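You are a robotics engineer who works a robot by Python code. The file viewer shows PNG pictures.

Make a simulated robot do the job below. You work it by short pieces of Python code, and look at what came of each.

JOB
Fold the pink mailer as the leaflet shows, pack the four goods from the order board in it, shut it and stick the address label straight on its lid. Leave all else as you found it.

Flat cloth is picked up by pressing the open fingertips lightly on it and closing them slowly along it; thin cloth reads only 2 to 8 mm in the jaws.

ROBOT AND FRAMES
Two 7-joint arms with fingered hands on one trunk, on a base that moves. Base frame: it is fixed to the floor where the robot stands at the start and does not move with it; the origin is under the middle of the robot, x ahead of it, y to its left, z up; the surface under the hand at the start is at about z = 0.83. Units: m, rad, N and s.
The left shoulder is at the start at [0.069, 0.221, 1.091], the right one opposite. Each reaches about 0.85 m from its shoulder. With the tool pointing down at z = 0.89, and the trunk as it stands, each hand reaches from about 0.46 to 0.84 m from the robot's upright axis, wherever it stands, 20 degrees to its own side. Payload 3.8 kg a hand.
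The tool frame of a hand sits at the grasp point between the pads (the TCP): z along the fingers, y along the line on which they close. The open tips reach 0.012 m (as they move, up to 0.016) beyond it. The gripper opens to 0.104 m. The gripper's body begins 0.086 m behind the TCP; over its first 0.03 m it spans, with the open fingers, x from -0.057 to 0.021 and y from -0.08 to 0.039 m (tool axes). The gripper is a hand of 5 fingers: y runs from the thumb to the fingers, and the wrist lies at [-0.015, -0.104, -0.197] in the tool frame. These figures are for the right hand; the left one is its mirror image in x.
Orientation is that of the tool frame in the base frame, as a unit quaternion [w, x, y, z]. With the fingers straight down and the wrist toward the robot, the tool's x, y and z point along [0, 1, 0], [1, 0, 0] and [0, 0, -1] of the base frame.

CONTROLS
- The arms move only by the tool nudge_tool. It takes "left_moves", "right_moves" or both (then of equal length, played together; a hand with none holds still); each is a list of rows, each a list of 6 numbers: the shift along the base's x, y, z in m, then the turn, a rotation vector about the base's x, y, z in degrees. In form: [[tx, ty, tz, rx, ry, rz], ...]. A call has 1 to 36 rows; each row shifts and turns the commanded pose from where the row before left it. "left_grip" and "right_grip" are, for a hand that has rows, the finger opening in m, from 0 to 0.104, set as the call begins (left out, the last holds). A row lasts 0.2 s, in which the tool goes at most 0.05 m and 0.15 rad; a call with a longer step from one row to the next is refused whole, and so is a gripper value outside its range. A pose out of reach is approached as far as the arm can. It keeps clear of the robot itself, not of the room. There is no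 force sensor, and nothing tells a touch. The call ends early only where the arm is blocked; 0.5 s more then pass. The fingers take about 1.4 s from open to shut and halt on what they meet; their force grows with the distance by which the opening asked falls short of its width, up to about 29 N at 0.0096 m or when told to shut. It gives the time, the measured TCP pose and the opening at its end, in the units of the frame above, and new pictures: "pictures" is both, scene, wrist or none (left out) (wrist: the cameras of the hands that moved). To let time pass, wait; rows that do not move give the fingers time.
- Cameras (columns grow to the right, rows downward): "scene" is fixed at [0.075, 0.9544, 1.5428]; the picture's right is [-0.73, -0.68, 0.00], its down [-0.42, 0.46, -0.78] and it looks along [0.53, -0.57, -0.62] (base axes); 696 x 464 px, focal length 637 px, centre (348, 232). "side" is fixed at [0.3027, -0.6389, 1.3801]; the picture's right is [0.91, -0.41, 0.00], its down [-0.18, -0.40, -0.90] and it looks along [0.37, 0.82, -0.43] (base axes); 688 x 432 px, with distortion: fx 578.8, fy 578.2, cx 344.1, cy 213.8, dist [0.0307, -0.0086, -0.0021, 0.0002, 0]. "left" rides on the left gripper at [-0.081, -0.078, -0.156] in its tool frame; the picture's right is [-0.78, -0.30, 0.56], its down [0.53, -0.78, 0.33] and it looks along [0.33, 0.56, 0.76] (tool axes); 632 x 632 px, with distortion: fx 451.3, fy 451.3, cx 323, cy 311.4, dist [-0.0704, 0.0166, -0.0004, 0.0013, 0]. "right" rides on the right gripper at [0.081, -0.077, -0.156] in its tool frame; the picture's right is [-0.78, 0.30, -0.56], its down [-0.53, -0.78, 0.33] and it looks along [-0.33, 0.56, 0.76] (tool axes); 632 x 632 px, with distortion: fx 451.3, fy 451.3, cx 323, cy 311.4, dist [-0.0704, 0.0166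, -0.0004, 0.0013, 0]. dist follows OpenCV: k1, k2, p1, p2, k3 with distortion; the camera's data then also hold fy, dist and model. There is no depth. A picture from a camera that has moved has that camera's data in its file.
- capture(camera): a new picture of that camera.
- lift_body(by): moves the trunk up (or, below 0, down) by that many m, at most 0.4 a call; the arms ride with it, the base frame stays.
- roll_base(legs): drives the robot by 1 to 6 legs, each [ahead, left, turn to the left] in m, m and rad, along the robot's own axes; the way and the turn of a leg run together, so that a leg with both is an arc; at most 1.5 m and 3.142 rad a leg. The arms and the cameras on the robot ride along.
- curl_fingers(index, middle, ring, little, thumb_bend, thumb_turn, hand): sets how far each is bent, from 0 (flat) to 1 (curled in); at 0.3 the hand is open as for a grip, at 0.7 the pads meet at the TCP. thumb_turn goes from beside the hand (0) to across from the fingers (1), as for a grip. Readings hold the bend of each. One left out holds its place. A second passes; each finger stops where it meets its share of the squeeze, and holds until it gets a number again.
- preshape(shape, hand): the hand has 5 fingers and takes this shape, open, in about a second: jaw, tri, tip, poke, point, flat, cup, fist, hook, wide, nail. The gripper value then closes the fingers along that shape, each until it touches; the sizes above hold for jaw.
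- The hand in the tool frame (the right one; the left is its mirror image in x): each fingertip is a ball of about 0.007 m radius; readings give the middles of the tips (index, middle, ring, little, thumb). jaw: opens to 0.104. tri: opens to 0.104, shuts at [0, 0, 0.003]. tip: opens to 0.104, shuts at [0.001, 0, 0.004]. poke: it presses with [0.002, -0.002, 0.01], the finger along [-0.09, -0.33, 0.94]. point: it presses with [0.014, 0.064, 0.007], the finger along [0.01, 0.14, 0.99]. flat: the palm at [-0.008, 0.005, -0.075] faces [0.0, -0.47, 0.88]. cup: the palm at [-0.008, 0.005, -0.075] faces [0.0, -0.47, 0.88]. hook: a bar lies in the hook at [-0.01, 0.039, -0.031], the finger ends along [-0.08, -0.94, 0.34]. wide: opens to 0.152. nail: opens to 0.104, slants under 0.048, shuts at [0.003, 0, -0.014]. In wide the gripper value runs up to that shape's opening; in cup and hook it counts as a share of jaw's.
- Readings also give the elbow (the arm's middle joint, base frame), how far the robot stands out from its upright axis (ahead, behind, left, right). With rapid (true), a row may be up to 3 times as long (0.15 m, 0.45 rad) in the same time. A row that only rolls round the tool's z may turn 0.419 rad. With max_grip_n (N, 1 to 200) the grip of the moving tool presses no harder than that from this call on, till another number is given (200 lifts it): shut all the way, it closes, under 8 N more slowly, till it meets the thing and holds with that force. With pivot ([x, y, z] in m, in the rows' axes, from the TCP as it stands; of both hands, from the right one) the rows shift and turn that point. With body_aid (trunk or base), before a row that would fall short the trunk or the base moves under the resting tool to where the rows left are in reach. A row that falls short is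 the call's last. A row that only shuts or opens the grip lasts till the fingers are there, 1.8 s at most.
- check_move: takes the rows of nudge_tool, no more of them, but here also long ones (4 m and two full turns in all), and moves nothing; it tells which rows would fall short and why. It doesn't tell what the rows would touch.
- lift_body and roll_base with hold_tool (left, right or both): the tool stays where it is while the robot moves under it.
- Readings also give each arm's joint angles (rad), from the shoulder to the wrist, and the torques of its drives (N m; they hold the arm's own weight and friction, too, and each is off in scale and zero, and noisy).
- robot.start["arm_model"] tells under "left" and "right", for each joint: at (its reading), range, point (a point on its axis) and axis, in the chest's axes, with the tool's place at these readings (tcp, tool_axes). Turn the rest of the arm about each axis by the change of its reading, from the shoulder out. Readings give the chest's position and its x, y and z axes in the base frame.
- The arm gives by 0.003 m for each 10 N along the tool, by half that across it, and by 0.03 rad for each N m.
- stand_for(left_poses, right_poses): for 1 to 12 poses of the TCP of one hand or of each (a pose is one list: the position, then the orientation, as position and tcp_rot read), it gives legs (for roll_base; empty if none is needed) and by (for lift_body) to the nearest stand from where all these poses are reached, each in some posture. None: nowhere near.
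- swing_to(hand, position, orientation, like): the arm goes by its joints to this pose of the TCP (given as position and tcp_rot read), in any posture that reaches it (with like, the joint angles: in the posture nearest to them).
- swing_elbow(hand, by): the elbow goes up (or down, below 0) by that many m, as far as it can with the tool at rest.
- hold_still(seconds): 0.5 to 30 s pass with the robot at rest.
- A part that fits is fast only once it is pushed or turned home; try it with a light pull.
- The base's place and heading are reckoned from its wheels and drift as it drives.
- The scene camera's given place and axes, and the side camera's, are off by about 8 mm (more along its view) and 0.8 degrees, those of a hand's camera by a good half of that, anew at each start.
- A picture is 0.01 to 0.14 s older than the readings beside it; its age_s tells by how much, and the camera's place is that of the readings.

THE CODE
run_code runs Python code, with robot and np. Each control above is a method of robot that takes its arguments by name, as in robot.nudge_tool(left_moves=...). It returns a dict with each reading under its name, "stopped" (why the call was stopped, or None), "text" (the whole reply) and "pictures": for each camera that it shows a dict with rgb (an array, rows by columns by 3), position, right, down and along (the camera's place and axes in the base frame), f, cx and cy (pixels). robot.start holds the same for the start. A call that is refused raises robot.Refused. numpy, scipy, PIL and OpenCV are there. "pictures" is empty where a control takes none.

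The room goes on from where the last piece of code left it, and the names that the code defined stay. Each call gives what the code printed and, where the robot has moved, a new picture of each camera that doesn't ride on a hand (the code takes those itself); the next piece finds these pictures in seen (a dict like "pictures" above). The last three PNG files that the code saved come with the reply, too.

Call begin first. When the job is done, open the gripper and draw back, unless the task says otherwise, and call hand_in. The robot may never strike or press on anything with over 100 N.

Request:
begin()

```text
The code runs in /workdir/runs/start0.
time: 0.0
left_position: [0.4422, 0.3717, 1.0682]
left_tcp_rot: [0.0, 0.706, 0.708, 0.0]
left_finger_gap: 0.1037
left_shape: jaw
left_bend: [0.3, 0.3, 0.3, 0.3, 0.3, 0.97]
left_fingertips: [[-0.0059, 0.0583, 0.0031], [0.0115, 0.0589, 0.0035], [0.0287, 0.0598, -0.0002], [0.0435, 0.0571, -0.0187], [-0.0006, -0.0591, 0.0022]]
left_joint angles: [0.705, 1.269, 0.223, 2.101, 1.344, -1.778, 0.45]
left_joint torques: [5.52, 12.75, 7.18, 0.45, -0.46, 0.46, -0.03]
left_elbow: [0.1371, 0.5016, 1.0331]
right_position: [0.5023, -0.0323, 1.0813]
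right_tcp_rot: [0.0, 0.707, 0.707, 0.0]
right_finger_gap: 0.1039
right_shape: jaw
right_bend: [0.3, 0.3, 0.3, 0.3, 0.3, 0.97]
right_fingertips: [[0.0065, 0.0574, 0.004], [-0.0116, 0.059, 0.0048], [-0.0269, 0.0591, 0.0003], [-0.0428, 0.0568, -0.0192], [0.0, -0.0589, 0.0026]]
right_joint angles: [1.787, 0.445, -1.016, 1.866, -2.077, 1.93, -1.977]
right_joint torques: [13.58, -0.3, 7.02, -0.4, -0.62, -0.4, 0.03]
right_elbow: [0.346, -0.3238, 1.1076]
trunk travel left (down, up): [-0.175, 0.281]
robot x, y, heading: [0.0027, -0.0032, -0.0]
stands out: [0.58, 0.316, 0.576, 0.395]
chest position: [0.0305, 0.0001, 1.0979]
chest axes: [[0.9785, 0.0, -0.2062], [0.0, 1.0, -0.0001], [0.2062, 0.0001, 0.9785]]
at 0 s; pictures: scene, side
```

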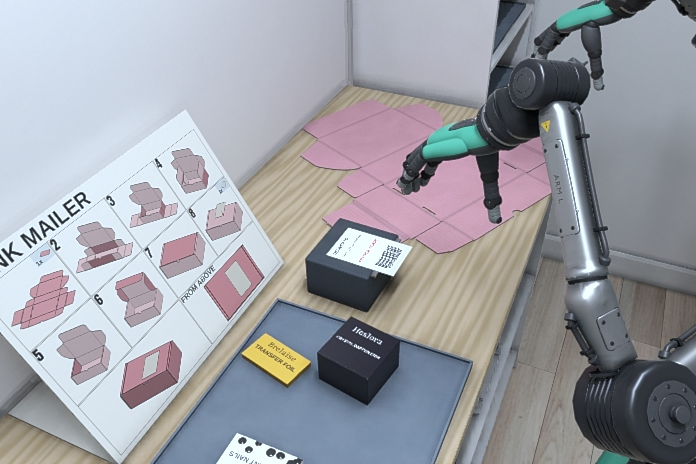

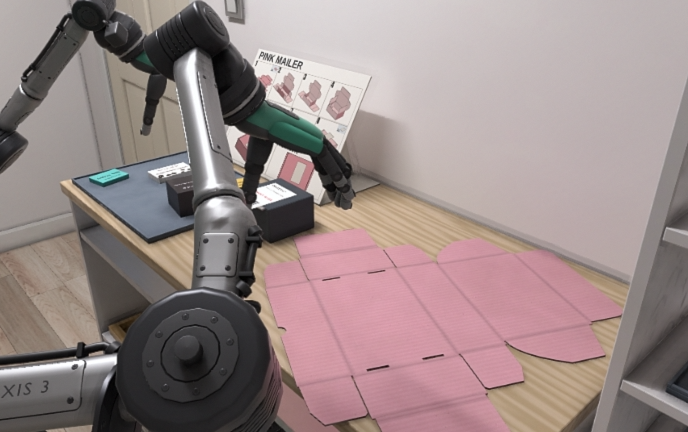

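```python
from PIL import Image
import cv2, json
print({k:(v if k not in('pictures','arm_model','text') else '..') for k,v in robot.start.items()})
print(robot.start['arm_model'])
def save(p,name,scale=1,crop=None):
    im=Image.fromarray(p['rgb'] if isinstance(p,dict) else p)
    if crop: im=im.crop(crop)
    if scale!=1: im=im.resize((int(im.width*scale),int(im.height*scale)),Image.LANCZOS)
    im.save(name)
r=robot.capture(camera='left'); print(r.keys()); L=r['pictures']['left']; save(L,'l.png',1.5)
print({k:v for k,v in L.items() if k!='rgb'})
r=robot.capture(camera='right'); Rr=r['pictures']['right']; save(Rr,'r.png',1.5)
save(robot.start['pictures']['scene'],'s.png',3,(0,100,300,464))
```

```text
{'stopped': None, 'text': '..', 'time': 0.0, 'left_position': [0.4422, 0.3717, 1.0682], 'left_tcp_rot': [0.0, 0.706, 0.708, 0.0], 'left_finger_gap': 0.1037, 'left_shape': 'jaw', 'left_bend': [0.3, 0.3, 0.3, 0.3, 0.3, 0.97], 'left_fingertips': [[-0.0059, 0.0583, 0.0031], [0.0115, 0.0589, 0.0035], [0.0287, 0.0598, -0.0002], [0.0435, 0.0571, -0.0187], [-0.0006, -0.0591, 0.0022]], 'left_joint angles': [0.705, 1.269, 0.223, 2.101, 1.344, -1.778, 0.45], 'left_joint torques': [5.52, 12.75, 7.18, 0.45, -0.46, 0.46, -0.03], 'left_elbow': [0.1371, 0.5016, 1.0331], 'right_position': [0.5023, -0.0323, 1.0813], 'right_tcp_rot': [0.0, 0.707, 0.707, 0.0], 'right_finger_gap': 0.1039, 'right_shape': 'jaw', 'right_bend': [0.3, 0.3, 0.3, 0.3, 0.3, 0.97], 'right_fingertips': [[0.0065, 0.0574, 0.004], [-0.0116, 0.059, 0.0048], [-0.0269, 0.0591, 0.0003], [-0.0428, 0.0568, -0.0192], [0.0, -0.0589, 0.0026]], 'right_joint angles': [1.787, 0.445, -1.016, 1.866, -2.077, 1.93, -1.977], 'right_joint torques': [13.58, -0.3, 7.02, -0.4, -0.62, -0.4, 0.03], 'right_elbow': [0.346, -0.3238, 1.1076], 'trunk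 travel left (down, up)': [-0.175, 0.281], 'robot x, y, heading': [0.0027, -0.0032, -0.0], 'stands out': [0.58, 0.316, 0.576, 0.395], 'chest position': [0.0305, 0.0001, 1.0979], 'chest axes': [[0.9785, 0.0, -0.2062], [0.0, 1.0, -0.0001], [0.2062, 0.0001, 0.9785]], 'pictures': '..', 'arm_model': '..'}
{'left': {'at': [0.70494, 1.26833, 0.22358, 2.10173, 1.34303, -1.77779, 0.45099], 'range': [[-1.15192, 2.96706], [-0.40143, 2.56563], [-2.56563, 2.56563], [0.03491, 2.51327], [-2.86234, 2.86234], [-2.00713, 2.00713], [-3.00197, 3.00197]], 'point': [[0.0397, 0.152, 0.0002], [0.0397, 0.221, 0.0002], [0.0566, 0.3046, -0.0196], [0.1139, 0.5017, -0.0425], [0.1725, 0.4823, 0.0474], [0.2671, 0.3872, 0.2256], [0.3085, 0.3872, 0.1894]], 'axis': [[0.0, -1.0, -0.0001], [0.7615, 0.0, 0.6481], [-0.1931, -0.9546, 0.2268], [0.7722, -0.2905, -0.5651], [-0.4242, 0.4265, -0.7988], [-0.2865, -0.9, -0.3284], [-0.7535, 0.0, 0.6574]], 'slides': [False, False, False, False, False, False, False], 'tcp': [0.4099, 0.3722, 0.0541], 'tool_axes': [[0.0, 1.0, 0.0], [0.9785, 0.0, 0.2062], [0.2062, 0.0, -0.9785]]}, 'right': {'at': [1.78669, 0.44541, -1.01648, 1.86541, -2.07712, 1.93068, -1.97816], 'range': [[-1.15192, 2.96706], [-0.40143, 2.56563], [-2.56563, 2.56563], [0.03491, 2.51327], [-2.86234, 2.86234], [-2.00713, 2.00713], [-3.00197, 3.00197]], 'point': [[0.0397, -0.1522, 0.0002], [0.0397, -0.2212, 0.0002], [0.1169, -0.259, 0.0171], [0.3043, -0.3243, 0.0742], [0.3291, -0.2398, 0.1384], [0.3243, -0.0481, 0.2524], [0.3657, -0.0481, 0.2162]], 'axis': [[0.0, -1.0, -0.0001], [0.2145, 0.0001, -0.9767], [0.8814, -0.4309, 0.1935], [-0.4039, -0.4751, 0.7818], [-0.0215, 0.8593, 0.511], [-0.604, 0.3962, -0.6916], [0.7532, 0.0002, -0.6577]], 'slides': [False, False, False, False, False, False, False], 'tcp': [0.4671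, -0.0331, 0.0809], 'tool_axes': [[-0.0001, 1.0, 0.0001], [0.9786, 0.0001, 0.2057], [0.2057, 0.0002, -0.9786]]}}
dict_keys(['stopped', 'text', 'taken', 'pictures'])
{'position': array([0.3657, 0.2905, 1.2246]), 'right': array([-0.2959, -0.776 , -0.557 ]), 'down': array([-0.7773,  0.5346, -0.3318]), 'along': array([ 0.5552,  0.3348, -0.7614]), 'f': 451.3, 'cx': 323.0, 'cy': 311.4, 'fy': 451.3, 'dist': array([-0.0704,  0.0166, -0.0004,  0.0013,  0.    ]), 'model': 'radial', 'age_s': 0.046}
at 0 s; pictures: l.png, r.png, s.png
```

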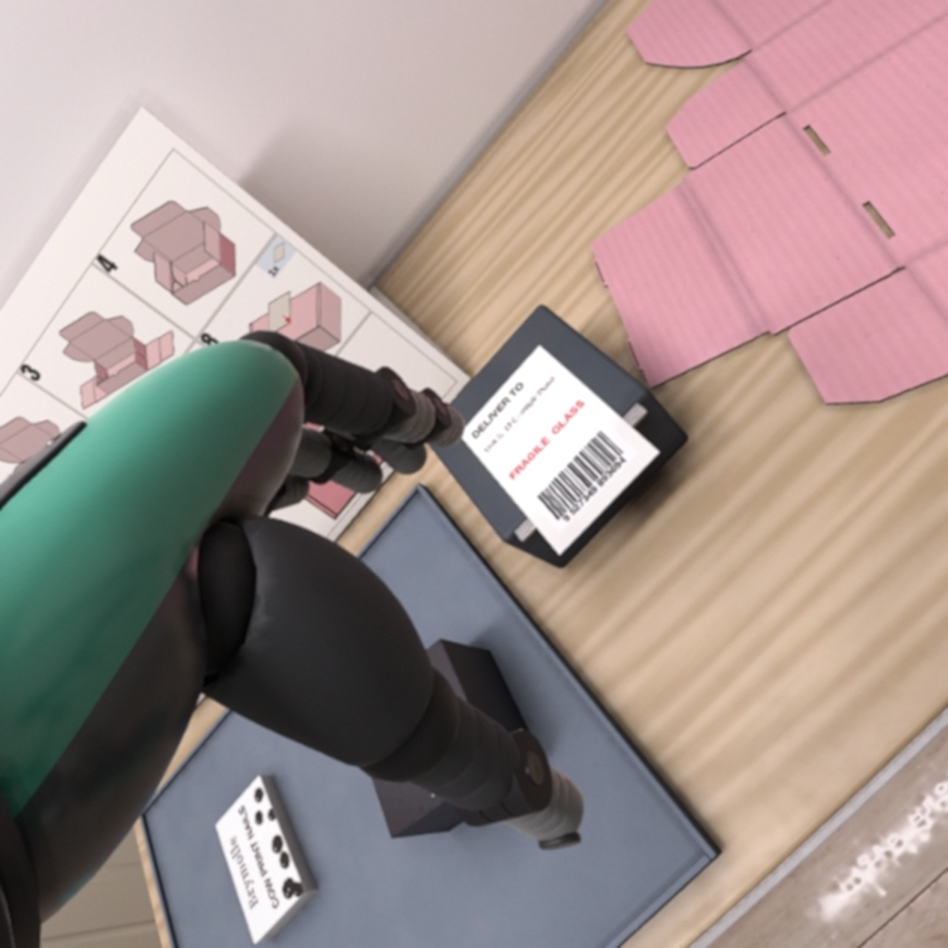

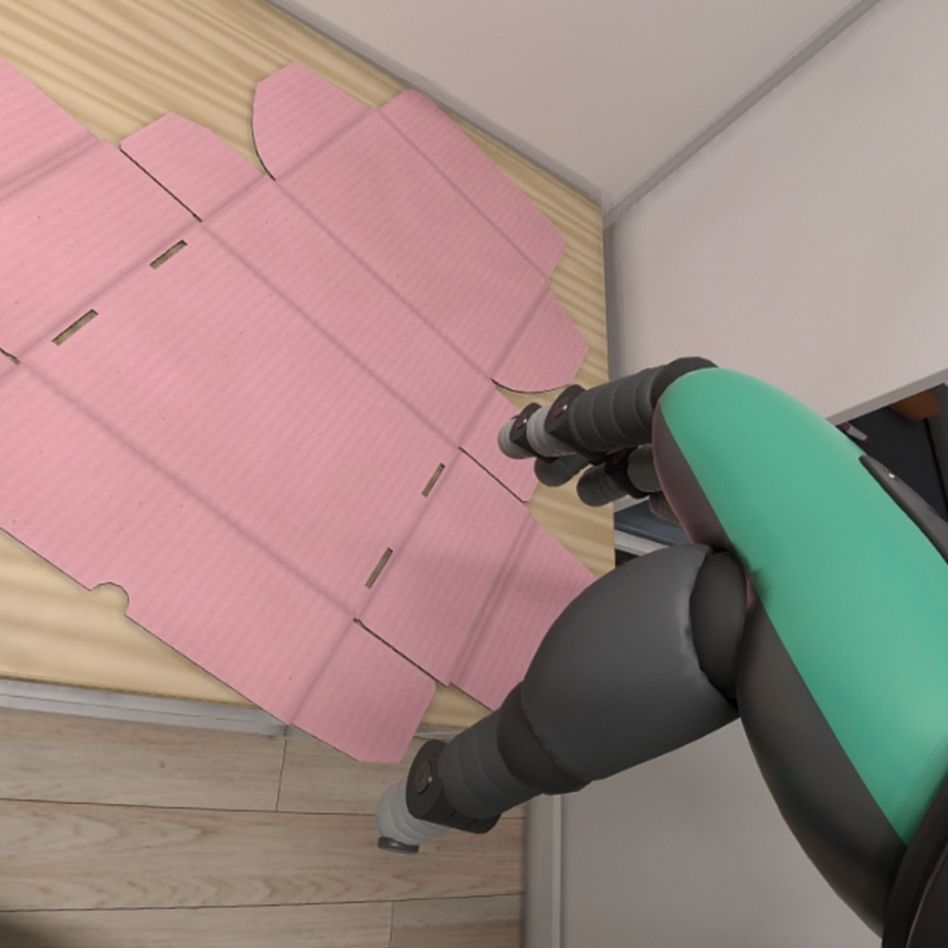

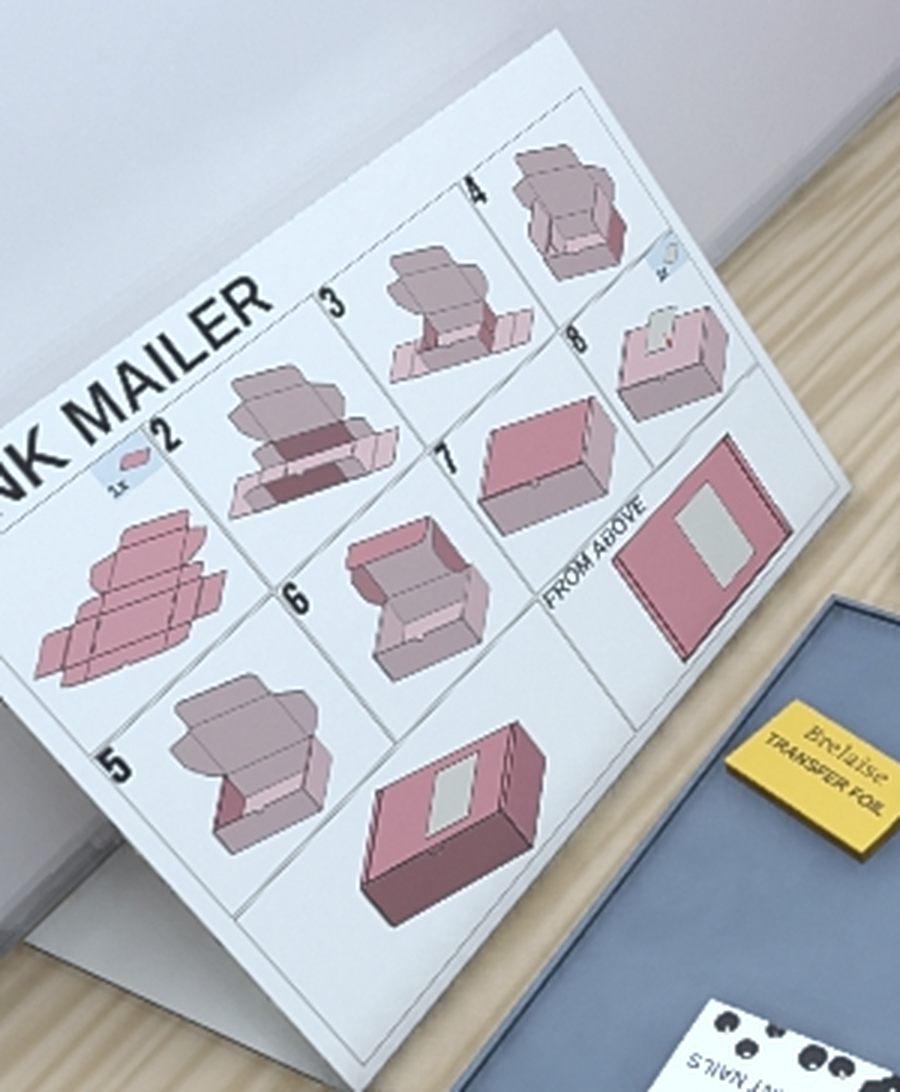

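```python
from scipy.spatial.transform import Rotation as Rot, Slerp
from PIL import ImageDraw
np.set_printoptions(precision=4,suppress=True,linewidth=160)
def K_(p):
    return np.array([[p['f'],0,p['cx']],[0,p.get('fy',p['f']),p['cy']],[0,0,1.]]), np.array(p.get('dist',np.zeros(5)),float)
def Rc(p):
    M=np.array([p['right'],p['down'],p['along']],float)
    u,s,vt=np.linalg.svd(M); return u@vt
def proj(p,P):
    P=np.atleast_2d(np.array(P,float)); K,d=K_(p)
    c=(P-np.array(p['position']))@Rc(p).T
    z=np.where(c[:,2]>1e-3,c[:,2],np.nan)
    x=c[:,0]/z;y=c[:,1]/z;r2=x*x+y*y
    r2c=np.where(r2>2.5,np.nan,r2)
    f=1+d[0]*r2c+d[1]*r2c**2+d[4]*r2c**3
    xd=x*f+2*d[2]*x*y+d[3]*(r2+2*x*x); yd=y*f+d[2]*(r2+2*y*y)+2*d[3]*x*y
    return np.stack([K[0,0]*xd+K[0,2],K[1,1]*yd+K[1,2]],1)
def ray(p,uv):
    K,d=K_(p); q=cv2.undistortPoints(np.array(uv,float).reshape(-1,1,2),K,d).reshape(-1,2)
    v=np.c_[q,np.ones(len(q))]@Rc(p); return v/np.linalg.norm(v,axis=1,keepdims=True)
def unproj(p,uv,z=0.83):
    v=ray(p,uv);o=np.array(p['position']); t=(z-o[2])/v[:,2]; return o+v*t[:,None]
def tri(obs):
    A=np.zeros((3,3));b=np.zeros(3)
    for p,uv in obs:
        v=ray(p,uv)[0];M=np.eye(3)-np.outer(v,v);A+=M;b+=M@np.array(p['position'])
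    X=np.linalg.solve(A,b)
    return X,[np.round(proj(p,X)[0]-np.array(uv),1) for p,uv in obs]
def ortho(p,x0,x1,y0,y1,z=0.83,res=0.001,grid=0.05,name=None):
    # picture up = +x, left = +y
    xs=np.arange(x1,x0,-res);ys=np.arange(y1,y0,-res)
    X,Y=np.meshgrid(xs,ys,indexing='ij')
    uv=proj(p,np.c_[X.ravel(),Y.ravel(),np.full(X.size,z)]); uv=np.nan_to_num(uv,nan=-10).astype(np.float32)
    im=cv2.remap(p['rgb'],uv[:,0].reshape(X.shape),uv[:,1].reshape(X.shape),cv2.INTER_CUBIC)
    im=Image.fromarray(im)
    if grid:
        d=ImageDraw.Draw(im,'RGBA')
        for x in np.arange(np.ceil(x0/grid)*grid,x1,grid):
            r=(x1-x)/res; d.line([(0,r),(im.width,r)],fill=(0,0,255,60)); d.text((2,r),'%.2f'%x,fill=(0,0,255,255))
        for y in np.arange(np.ceil(y0/grid)*grid,y1,grid):
            c=(y1-y)/res; d.line([(c,0),(c,im.height)],fill=(0,0,255,60)); d.text((c+2,2),'%.2f'%y,fill=(0,0,255,255))
    if name: im.save(name)
    return im
S0=robot.start['pictures']
ortho(Rr,0.3,1.05,-0.45,0.4,res=0.0008,name='o1.png')
ortho(S0['side'],0.3,1.05,-0.45,0.4,res=0.0008,name='o2.png')
ortho(S0['scene'],0.25,1.05,-0.45,1.0,res=0.0012,name='o3.png')
```

```text
at 0 s; pictures: o1.png, o2.png, o3.png
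```

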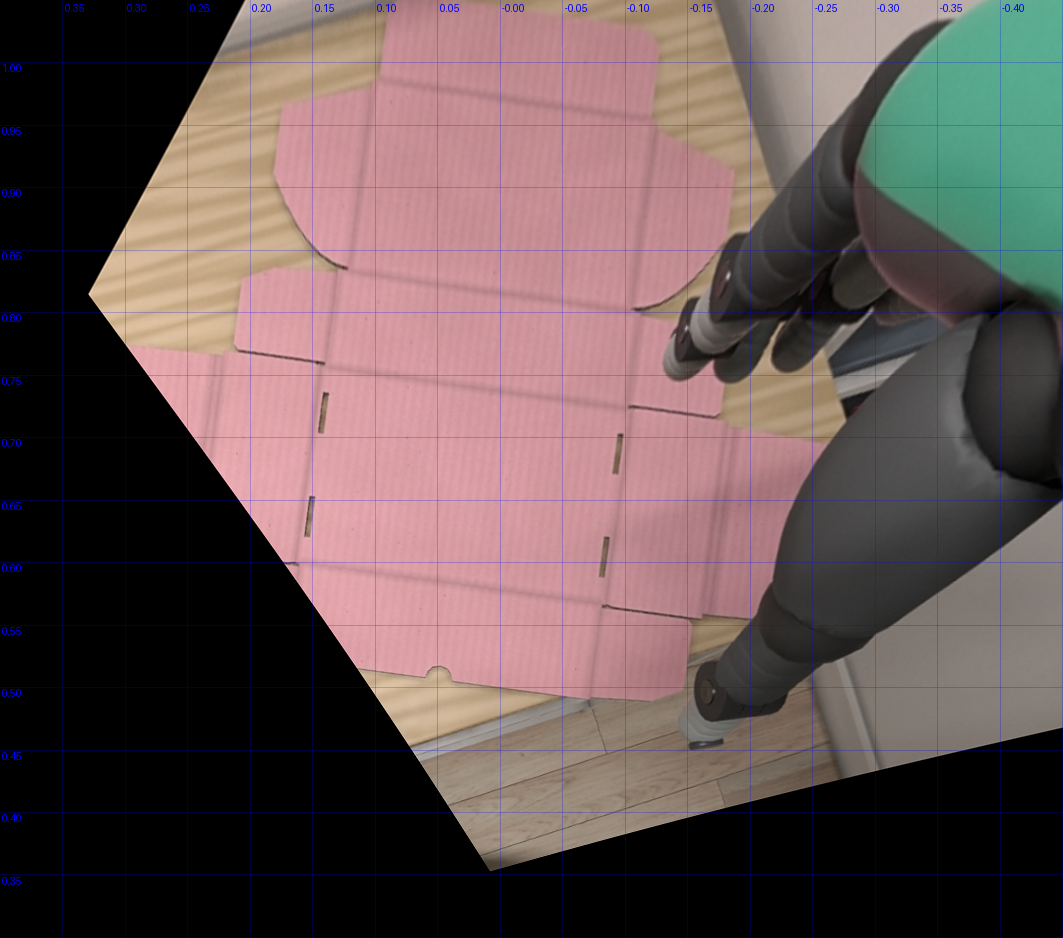

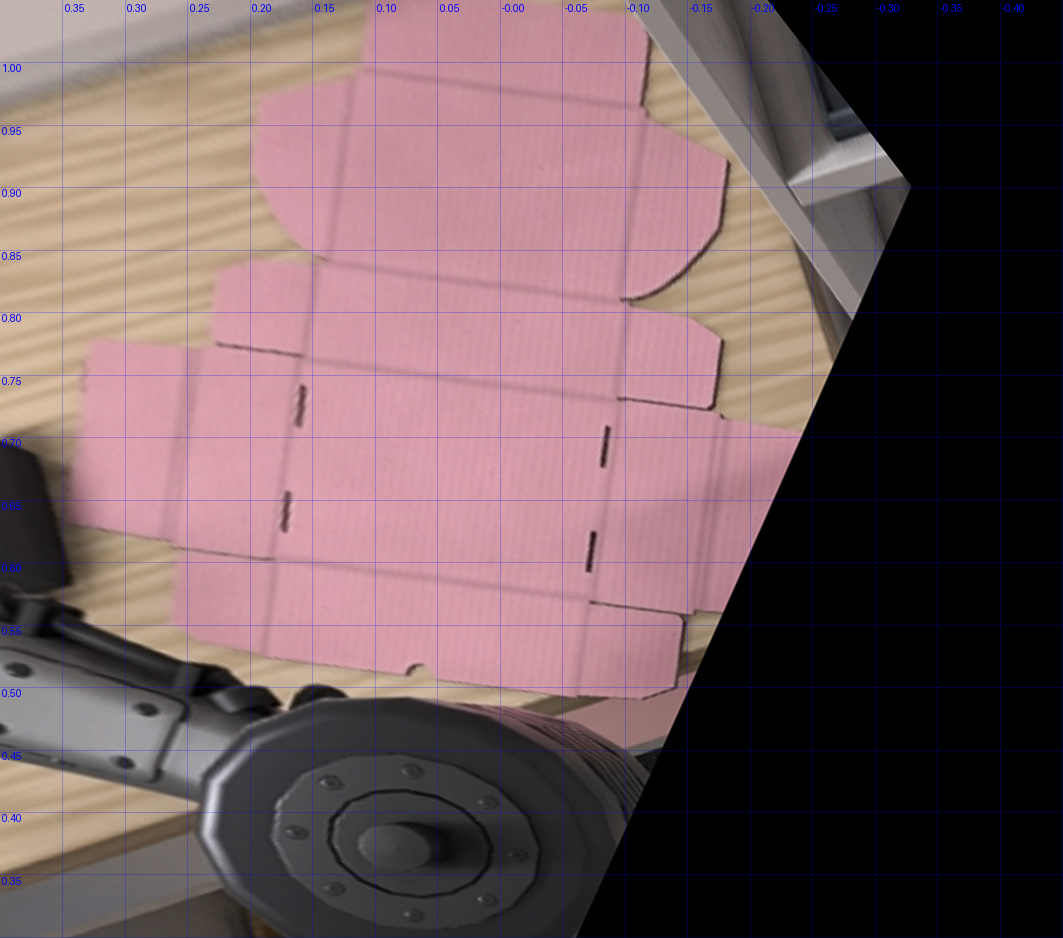

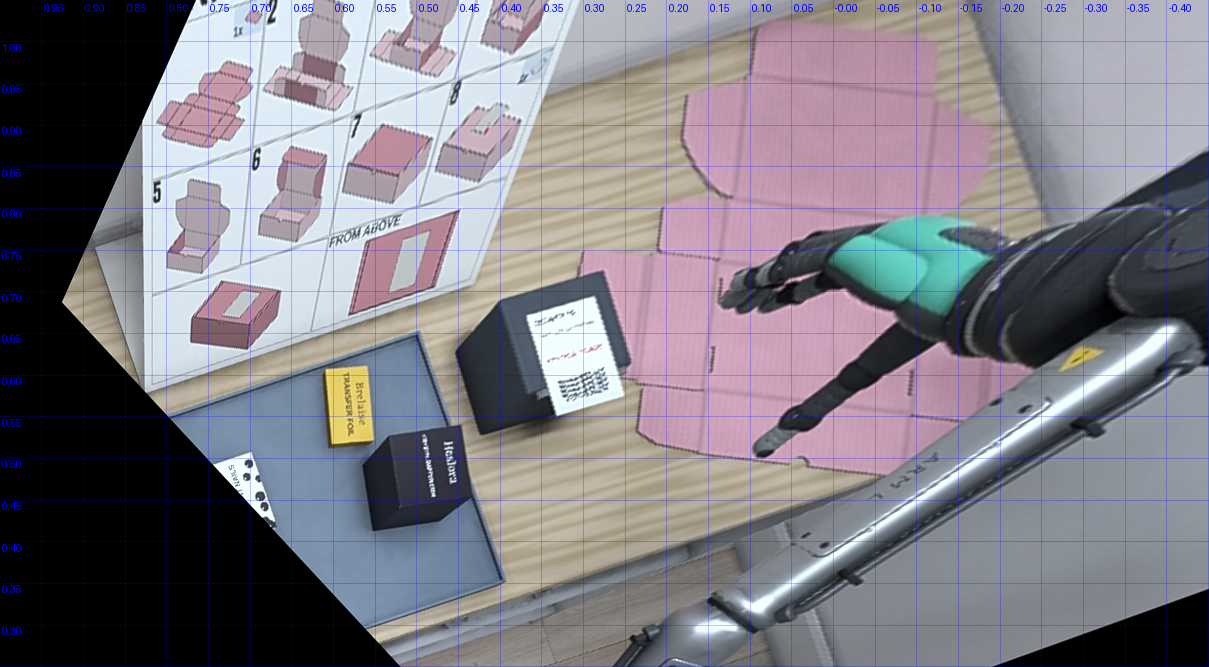

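```python
import time
print(tri([(S0['scene'],(186,110)),(S0['side'],(371,75)),(L,(141/1.5,107/1.5))]))
print(unproj(S0['scene'],[(283,262),(120,463)]),unproj(S0['side'],[(321,205)]))
def q2R(q): return Rot.from_quat([q[1],q[2],q[3],q[0]]).as_matrix()
def R2q(R):
    q=Rot.from_matrix(R).as_quat(); return [float(q[3]),float(q[0]),float(q[1]),float(q[2])]
def rot(ax,deg):
    a={'x':[1,0,0],'y':[0,1,0],'z':[0,0,1]}[ax] if isinstance(ax,str) else ax
    a=np.array(a,float);return Rot.from_rotvec(a/np.linalg.norm(a)*np.radians(deg)).as_matrix()
RD=np.array([[0,1,0],[1,0,0],[0,0,-1.]])
ST={'r':robot.start}
CMD={}
def upd(r):
    if 'left_position' in r: ST['r']=r
    return r
def meas(h): 
    r=ST['r']; return np.array(r[h+'_position']),q2R(r[h+'_tcp_rot'])
def sync(h=None):
    for k in ([h] if h else ['left','right']): CMD[k]=meas(k)
sync()
def tips(h):
    p,R=meas(h); return p+np.array(ST['r'][h+'_fingertips'])@R.T
def seg_n(a,b,step,astep):
    ang=np.linalg.norm(Rot.from_matrix(b[1]@a[1].T).as_rotvec())
    return max(1,int(np.ceil(np.linalg.norm(b[0]-a[0])/step-1e-9)),int(np.ceil(ang/astep-1e-9)))
def interp(a,b,n):
    rv=Rot.from_matrix(b[1]@a[1].T).as_rotvec()
    return [(a[0]+(b[0]-a[0])*i/n,Rot.from_rotvec(rv*i/n).as_matrix()@a[1]) for i in range(1,n+1)]
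def torows(start,poses):
    rows=[];a=start
    for b in poses:
        rows.append([float(v) for v in list(b[0]-a[0])+list(np.degrees(Rot.from_matrix(b[1]@a[1].T).as_rotvec()))]);a=b
    return rows
def norm_wp(h,w,prev):
    if isinstance(w,tuple) and len(w)==2: return (np.array(w[0],float) if w[0] is not None else prev[0], w[1] if w[1] is not None else prev[1])
    return (np.array(w,float),prev[1])
def plan(left=None,right=None,step=0.04,astep=0.13):
    W={h:w for h,w in(('left',left),('right',right)) if w is not None}
    n=max(len(w) for w in W.values()); out={h:[] for h in W}; cur={h:CMD[h] for h in W}
    for i in range(n):
        nxt={h:(norm_wp(h,W[h][i],cur[h]) if i<len(W[h]) else cur[h]) for h in W}
        k=max(seg_n(cur[h],nxt[h],step,astep) for h in W)
        for h in W: out[h]+=interp(cur[h],nxt[h],k)
        cur=nxt
    return out
def go(left=None,right=None,step=0.04,astep=0.13,lg=None,rg=None,quiet=False,**kw):
    P=plan(left,right,step,astep); n=len(next(iter(P.values())))
    for s in range(0,n,36):
        a=dict(kw)
        for h in P:
            a[h+'_moves']=torows(CMD[h],P[h][s:s+36])
        if s==0:
            if lg is not None:a['left_grip']=lg
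            if rg is not None:a['right_grip']=rg
        r=upd(robot.nudge_tool(**a))
        for h in P: CMD[h]=P[h][s:s+36][-1]
        if r['stopped']:
            print('STOPPED:',r['stopped'])
            for h in P:
                print(h,'cmd',CMD[h][0],'meas',meas(h)[0]); sync(h)
            return False
    if not quiet:
        for h in P:
            p,R=meas(h); print(h,'at',p,'err mm',np.round((p-CMD[h][0])*1000,1),'rot err',np.round(np.degrees(Rot.from_matrix(R@CMD[h][1].T).as_rotvec()),1),'gap',r[h+'_finger_gap'])
    return True
def chk(left=None,right=None):
    P=plan(left,right,0.3,0.6); r=robot.check_move(**{h+'_moves':torows(CMD[h],P[h]) for h in P}); return r['text']
def cap(c): return robot.capture(camera=c)['pictures'][c]
Rl=rot('y',-35)@RD
print(chk(left=[([0.53,0.62,1.10],Rl)]))
```

```text
(array([0.8601, 0.4821, 1.0979]), [array([-5.4, -9.8]), array([-4.3,  5. ]), array([4.8, 0. ])])
[[0.7104 0.4326 0.83  ]
 [0.5796 0.8248 0.83  ]] [[0.7427 0.467  0.83  ]]
every row is in reach
left fingertips at the last pose, as now bent (base frame): [[0.579, 0.614, 1.13], [0.581, 0.631, 1.13], [0.579, 0.648, 1.134], [0.566, 0.663, 1.148], [0.483, 0.621, 1.064]]
at 0 s; pictures: scene, side
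```

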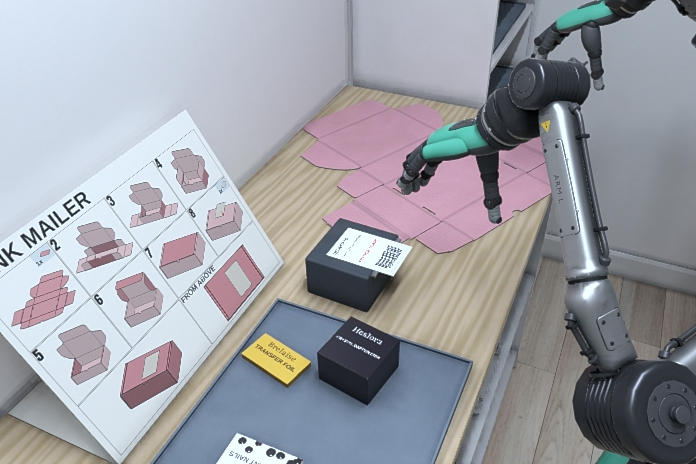

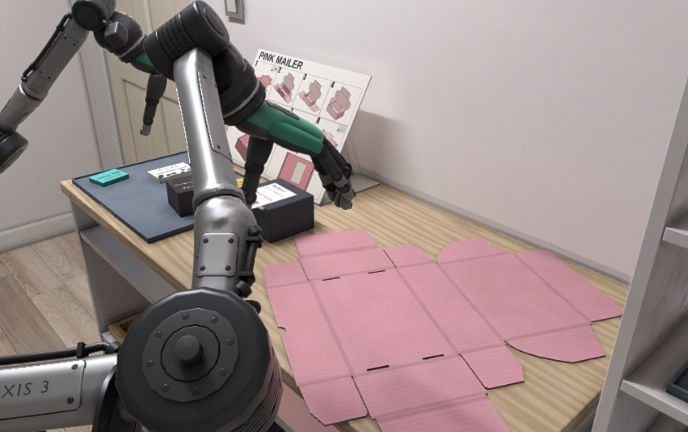

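```python
go(left=[([0.53,0.72,1.06],rot('z',5)@rot('y',-30)@RD)])
p=cap('left'); save(p,'l.png',1.6); LF1=p
```

```text
left at [0.5312 0.7215 1.0584] err mm [ 1.2  1.5 -1.6] rot err [-0.   0.1 -0.2] gap 0.1037
at 2 s; pictures: scene, side, l.png
```

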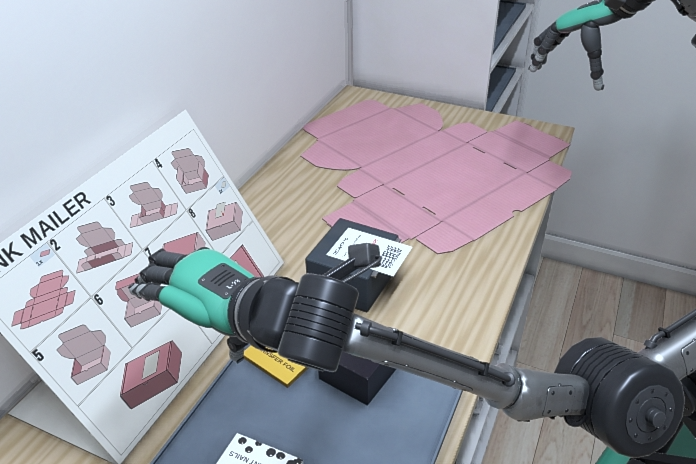

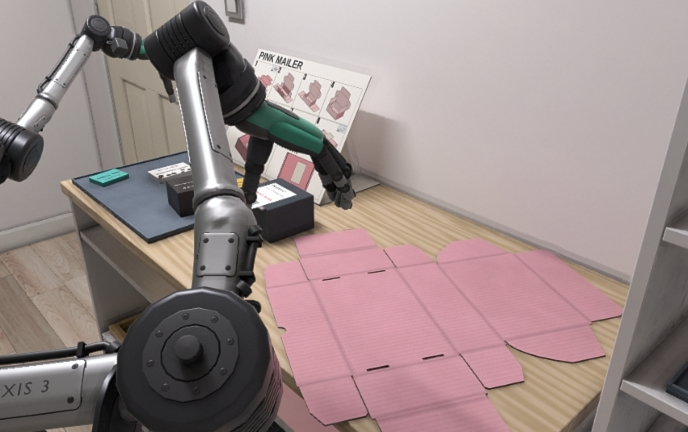

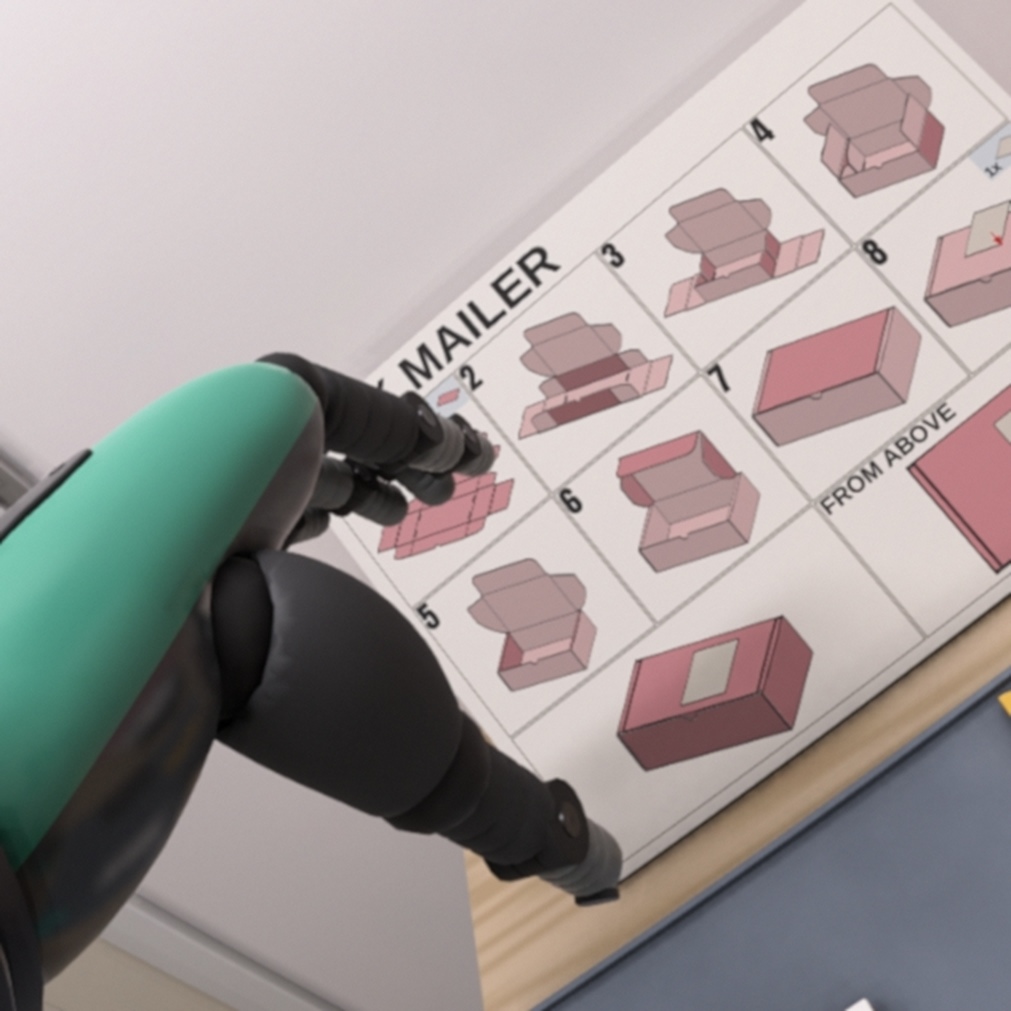

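```python
go(left=[([0.62,0.62,1.04],rot('z',5)@rot('y',-30)@RD)])
p=cap('left'); LF2=p
def rect(p,o,u,v,W,H,res):
    a,b=np.meshgrid(np.arange(0,W,res),np.arange(0,H,res))
    P=np.array(o)+a.reshape(-1,1)*np.array(u)+b.reshape(-1,1)*np.array(v)
    uv=np.nan_to_num(proj(p,P),nan=-10).astype(np.float32)
    return cv2.remap(p['rgb'],uv[:,0].reshape(a.shape),uv[:,1].reshape(a.shape),cv2.INTER_CUBIC)
u=np.array([0.3,-0.954,0]); v=np.array([0.72,0.44,0.83])-np.array([0.86,0.48,1.10]); v-=u*(v@u); v/=np.linalg.norm(v)
o=np.array([0.86,0.48,1.10])-u*0.43
Image.fromarray(rect(LF2,o,u,v,0.45,0.32,0.0003)).save('a.png')
Image.fromarray(rect(LF1,o,u,v,0.45,0.32,0.0003)).save('b.png')
```

```text
left at [0.6216 0.6212 1.0399] err mm [ 1.6  1.2 -0.1] rot err [ 0.1 -0.3 -0.1] gap 0.1037
at 4 s; pictures: scene, side, a.png, b.png
```

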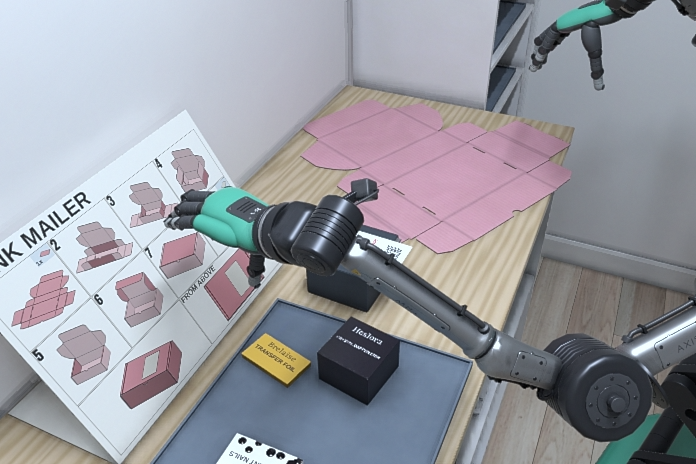

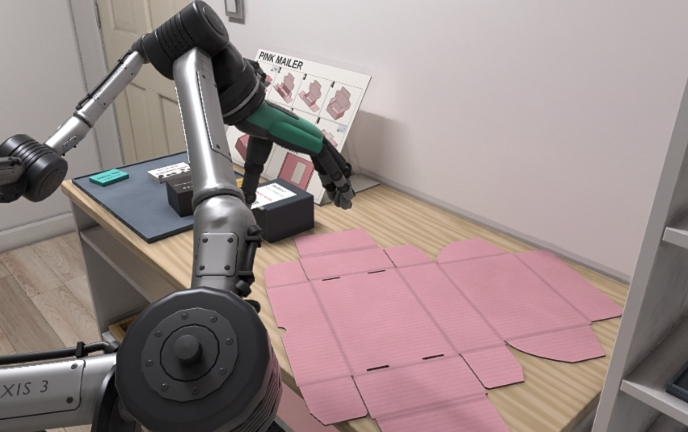

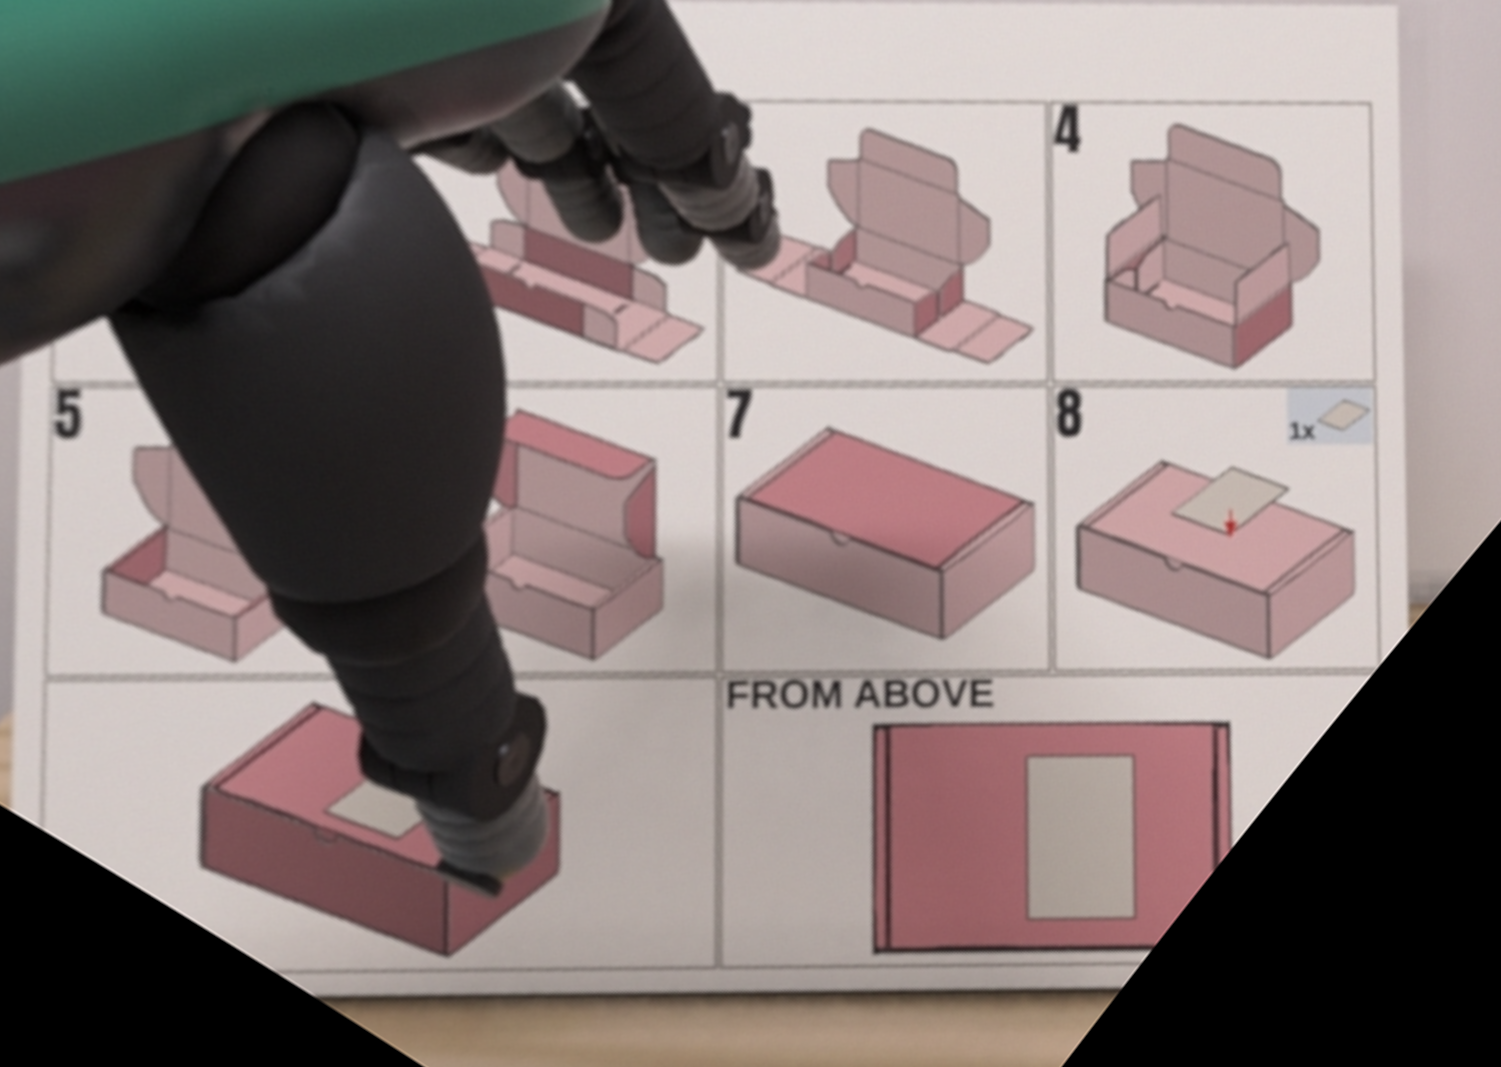

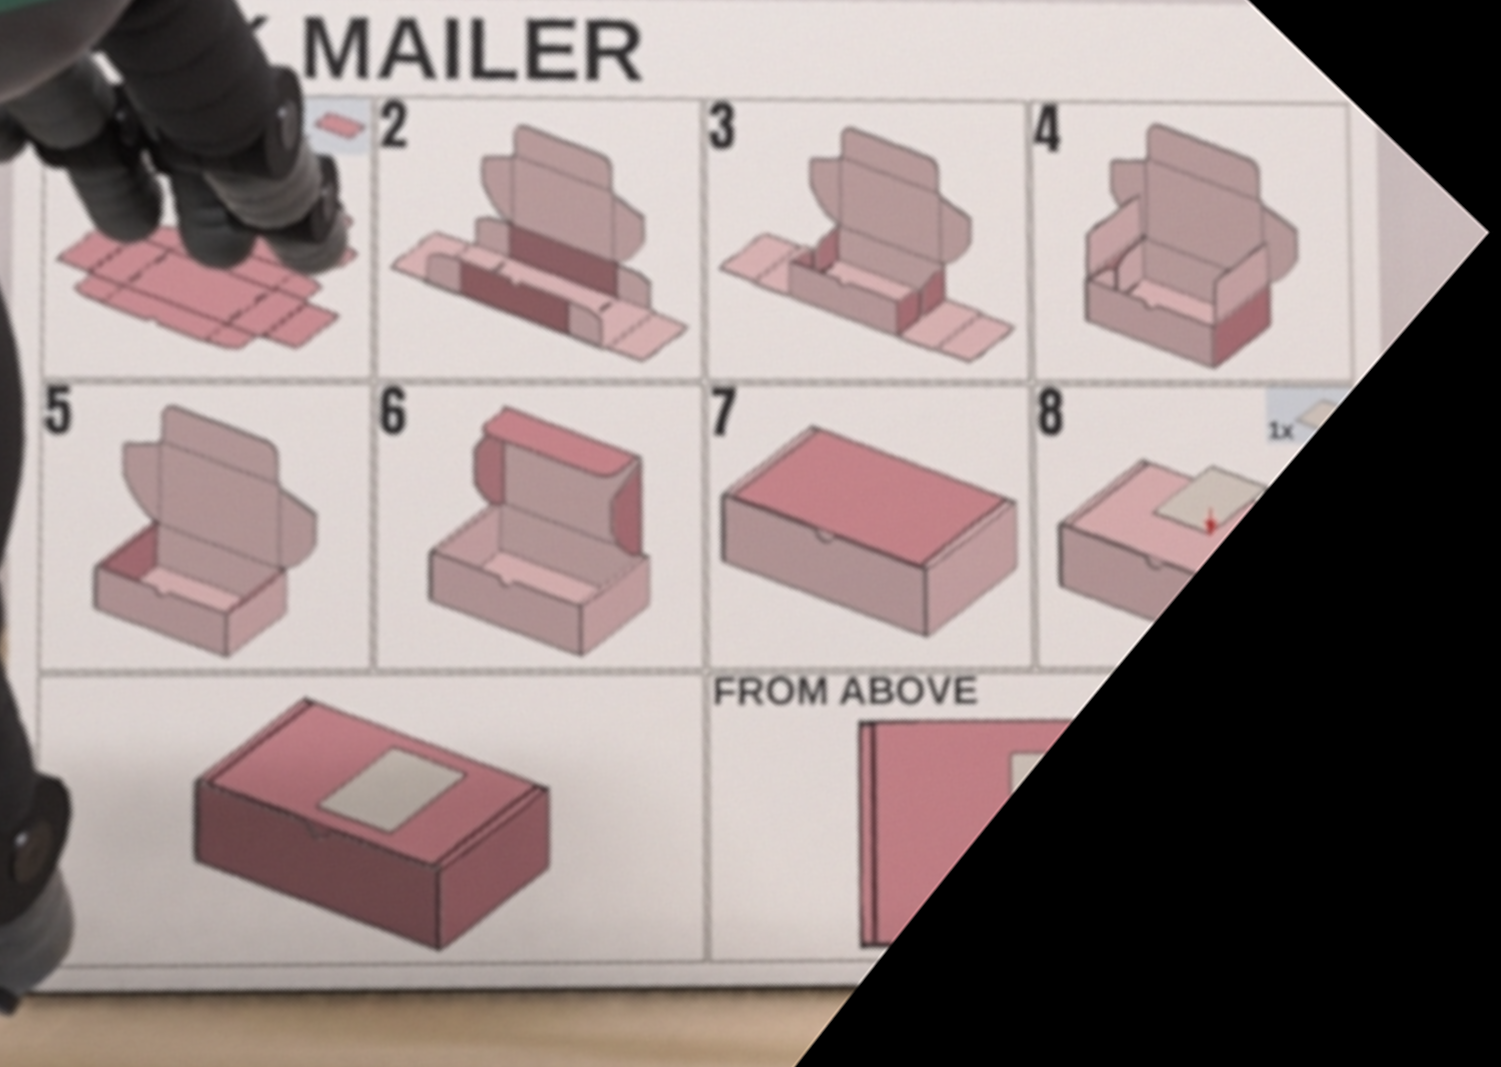

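```python
go(left=[([0.5,0.66,1.08],rot('z',10)@rot('y',-10)@RD),([0.40,0.78,1.08],rot('z',15)@rot('y',5)@RD)])
p=cap('left'); B1=p; save(p,'l.png',1.5)
go(left=[([0.46,0.58,1.06],rot('z',15)@rot('y',5)@RD)])
p=cap('left'); B2=p; save(p,'l2.png',1.5)
```

```text
left at [0.4115 0.7684 1.0796] err mm [ 11.5 -11.6  -0.4] rot err [ 0.4 -1.4 -0.5] gap 0.1037
left at [0.4693 0.566  1.0595] err mm [  9.3 -14.   -0.5] rot err [ 0.5 -1.5 -0.6] gap 0.1037
at 9 s; pictures: scene, side, l.png, l2.png
```

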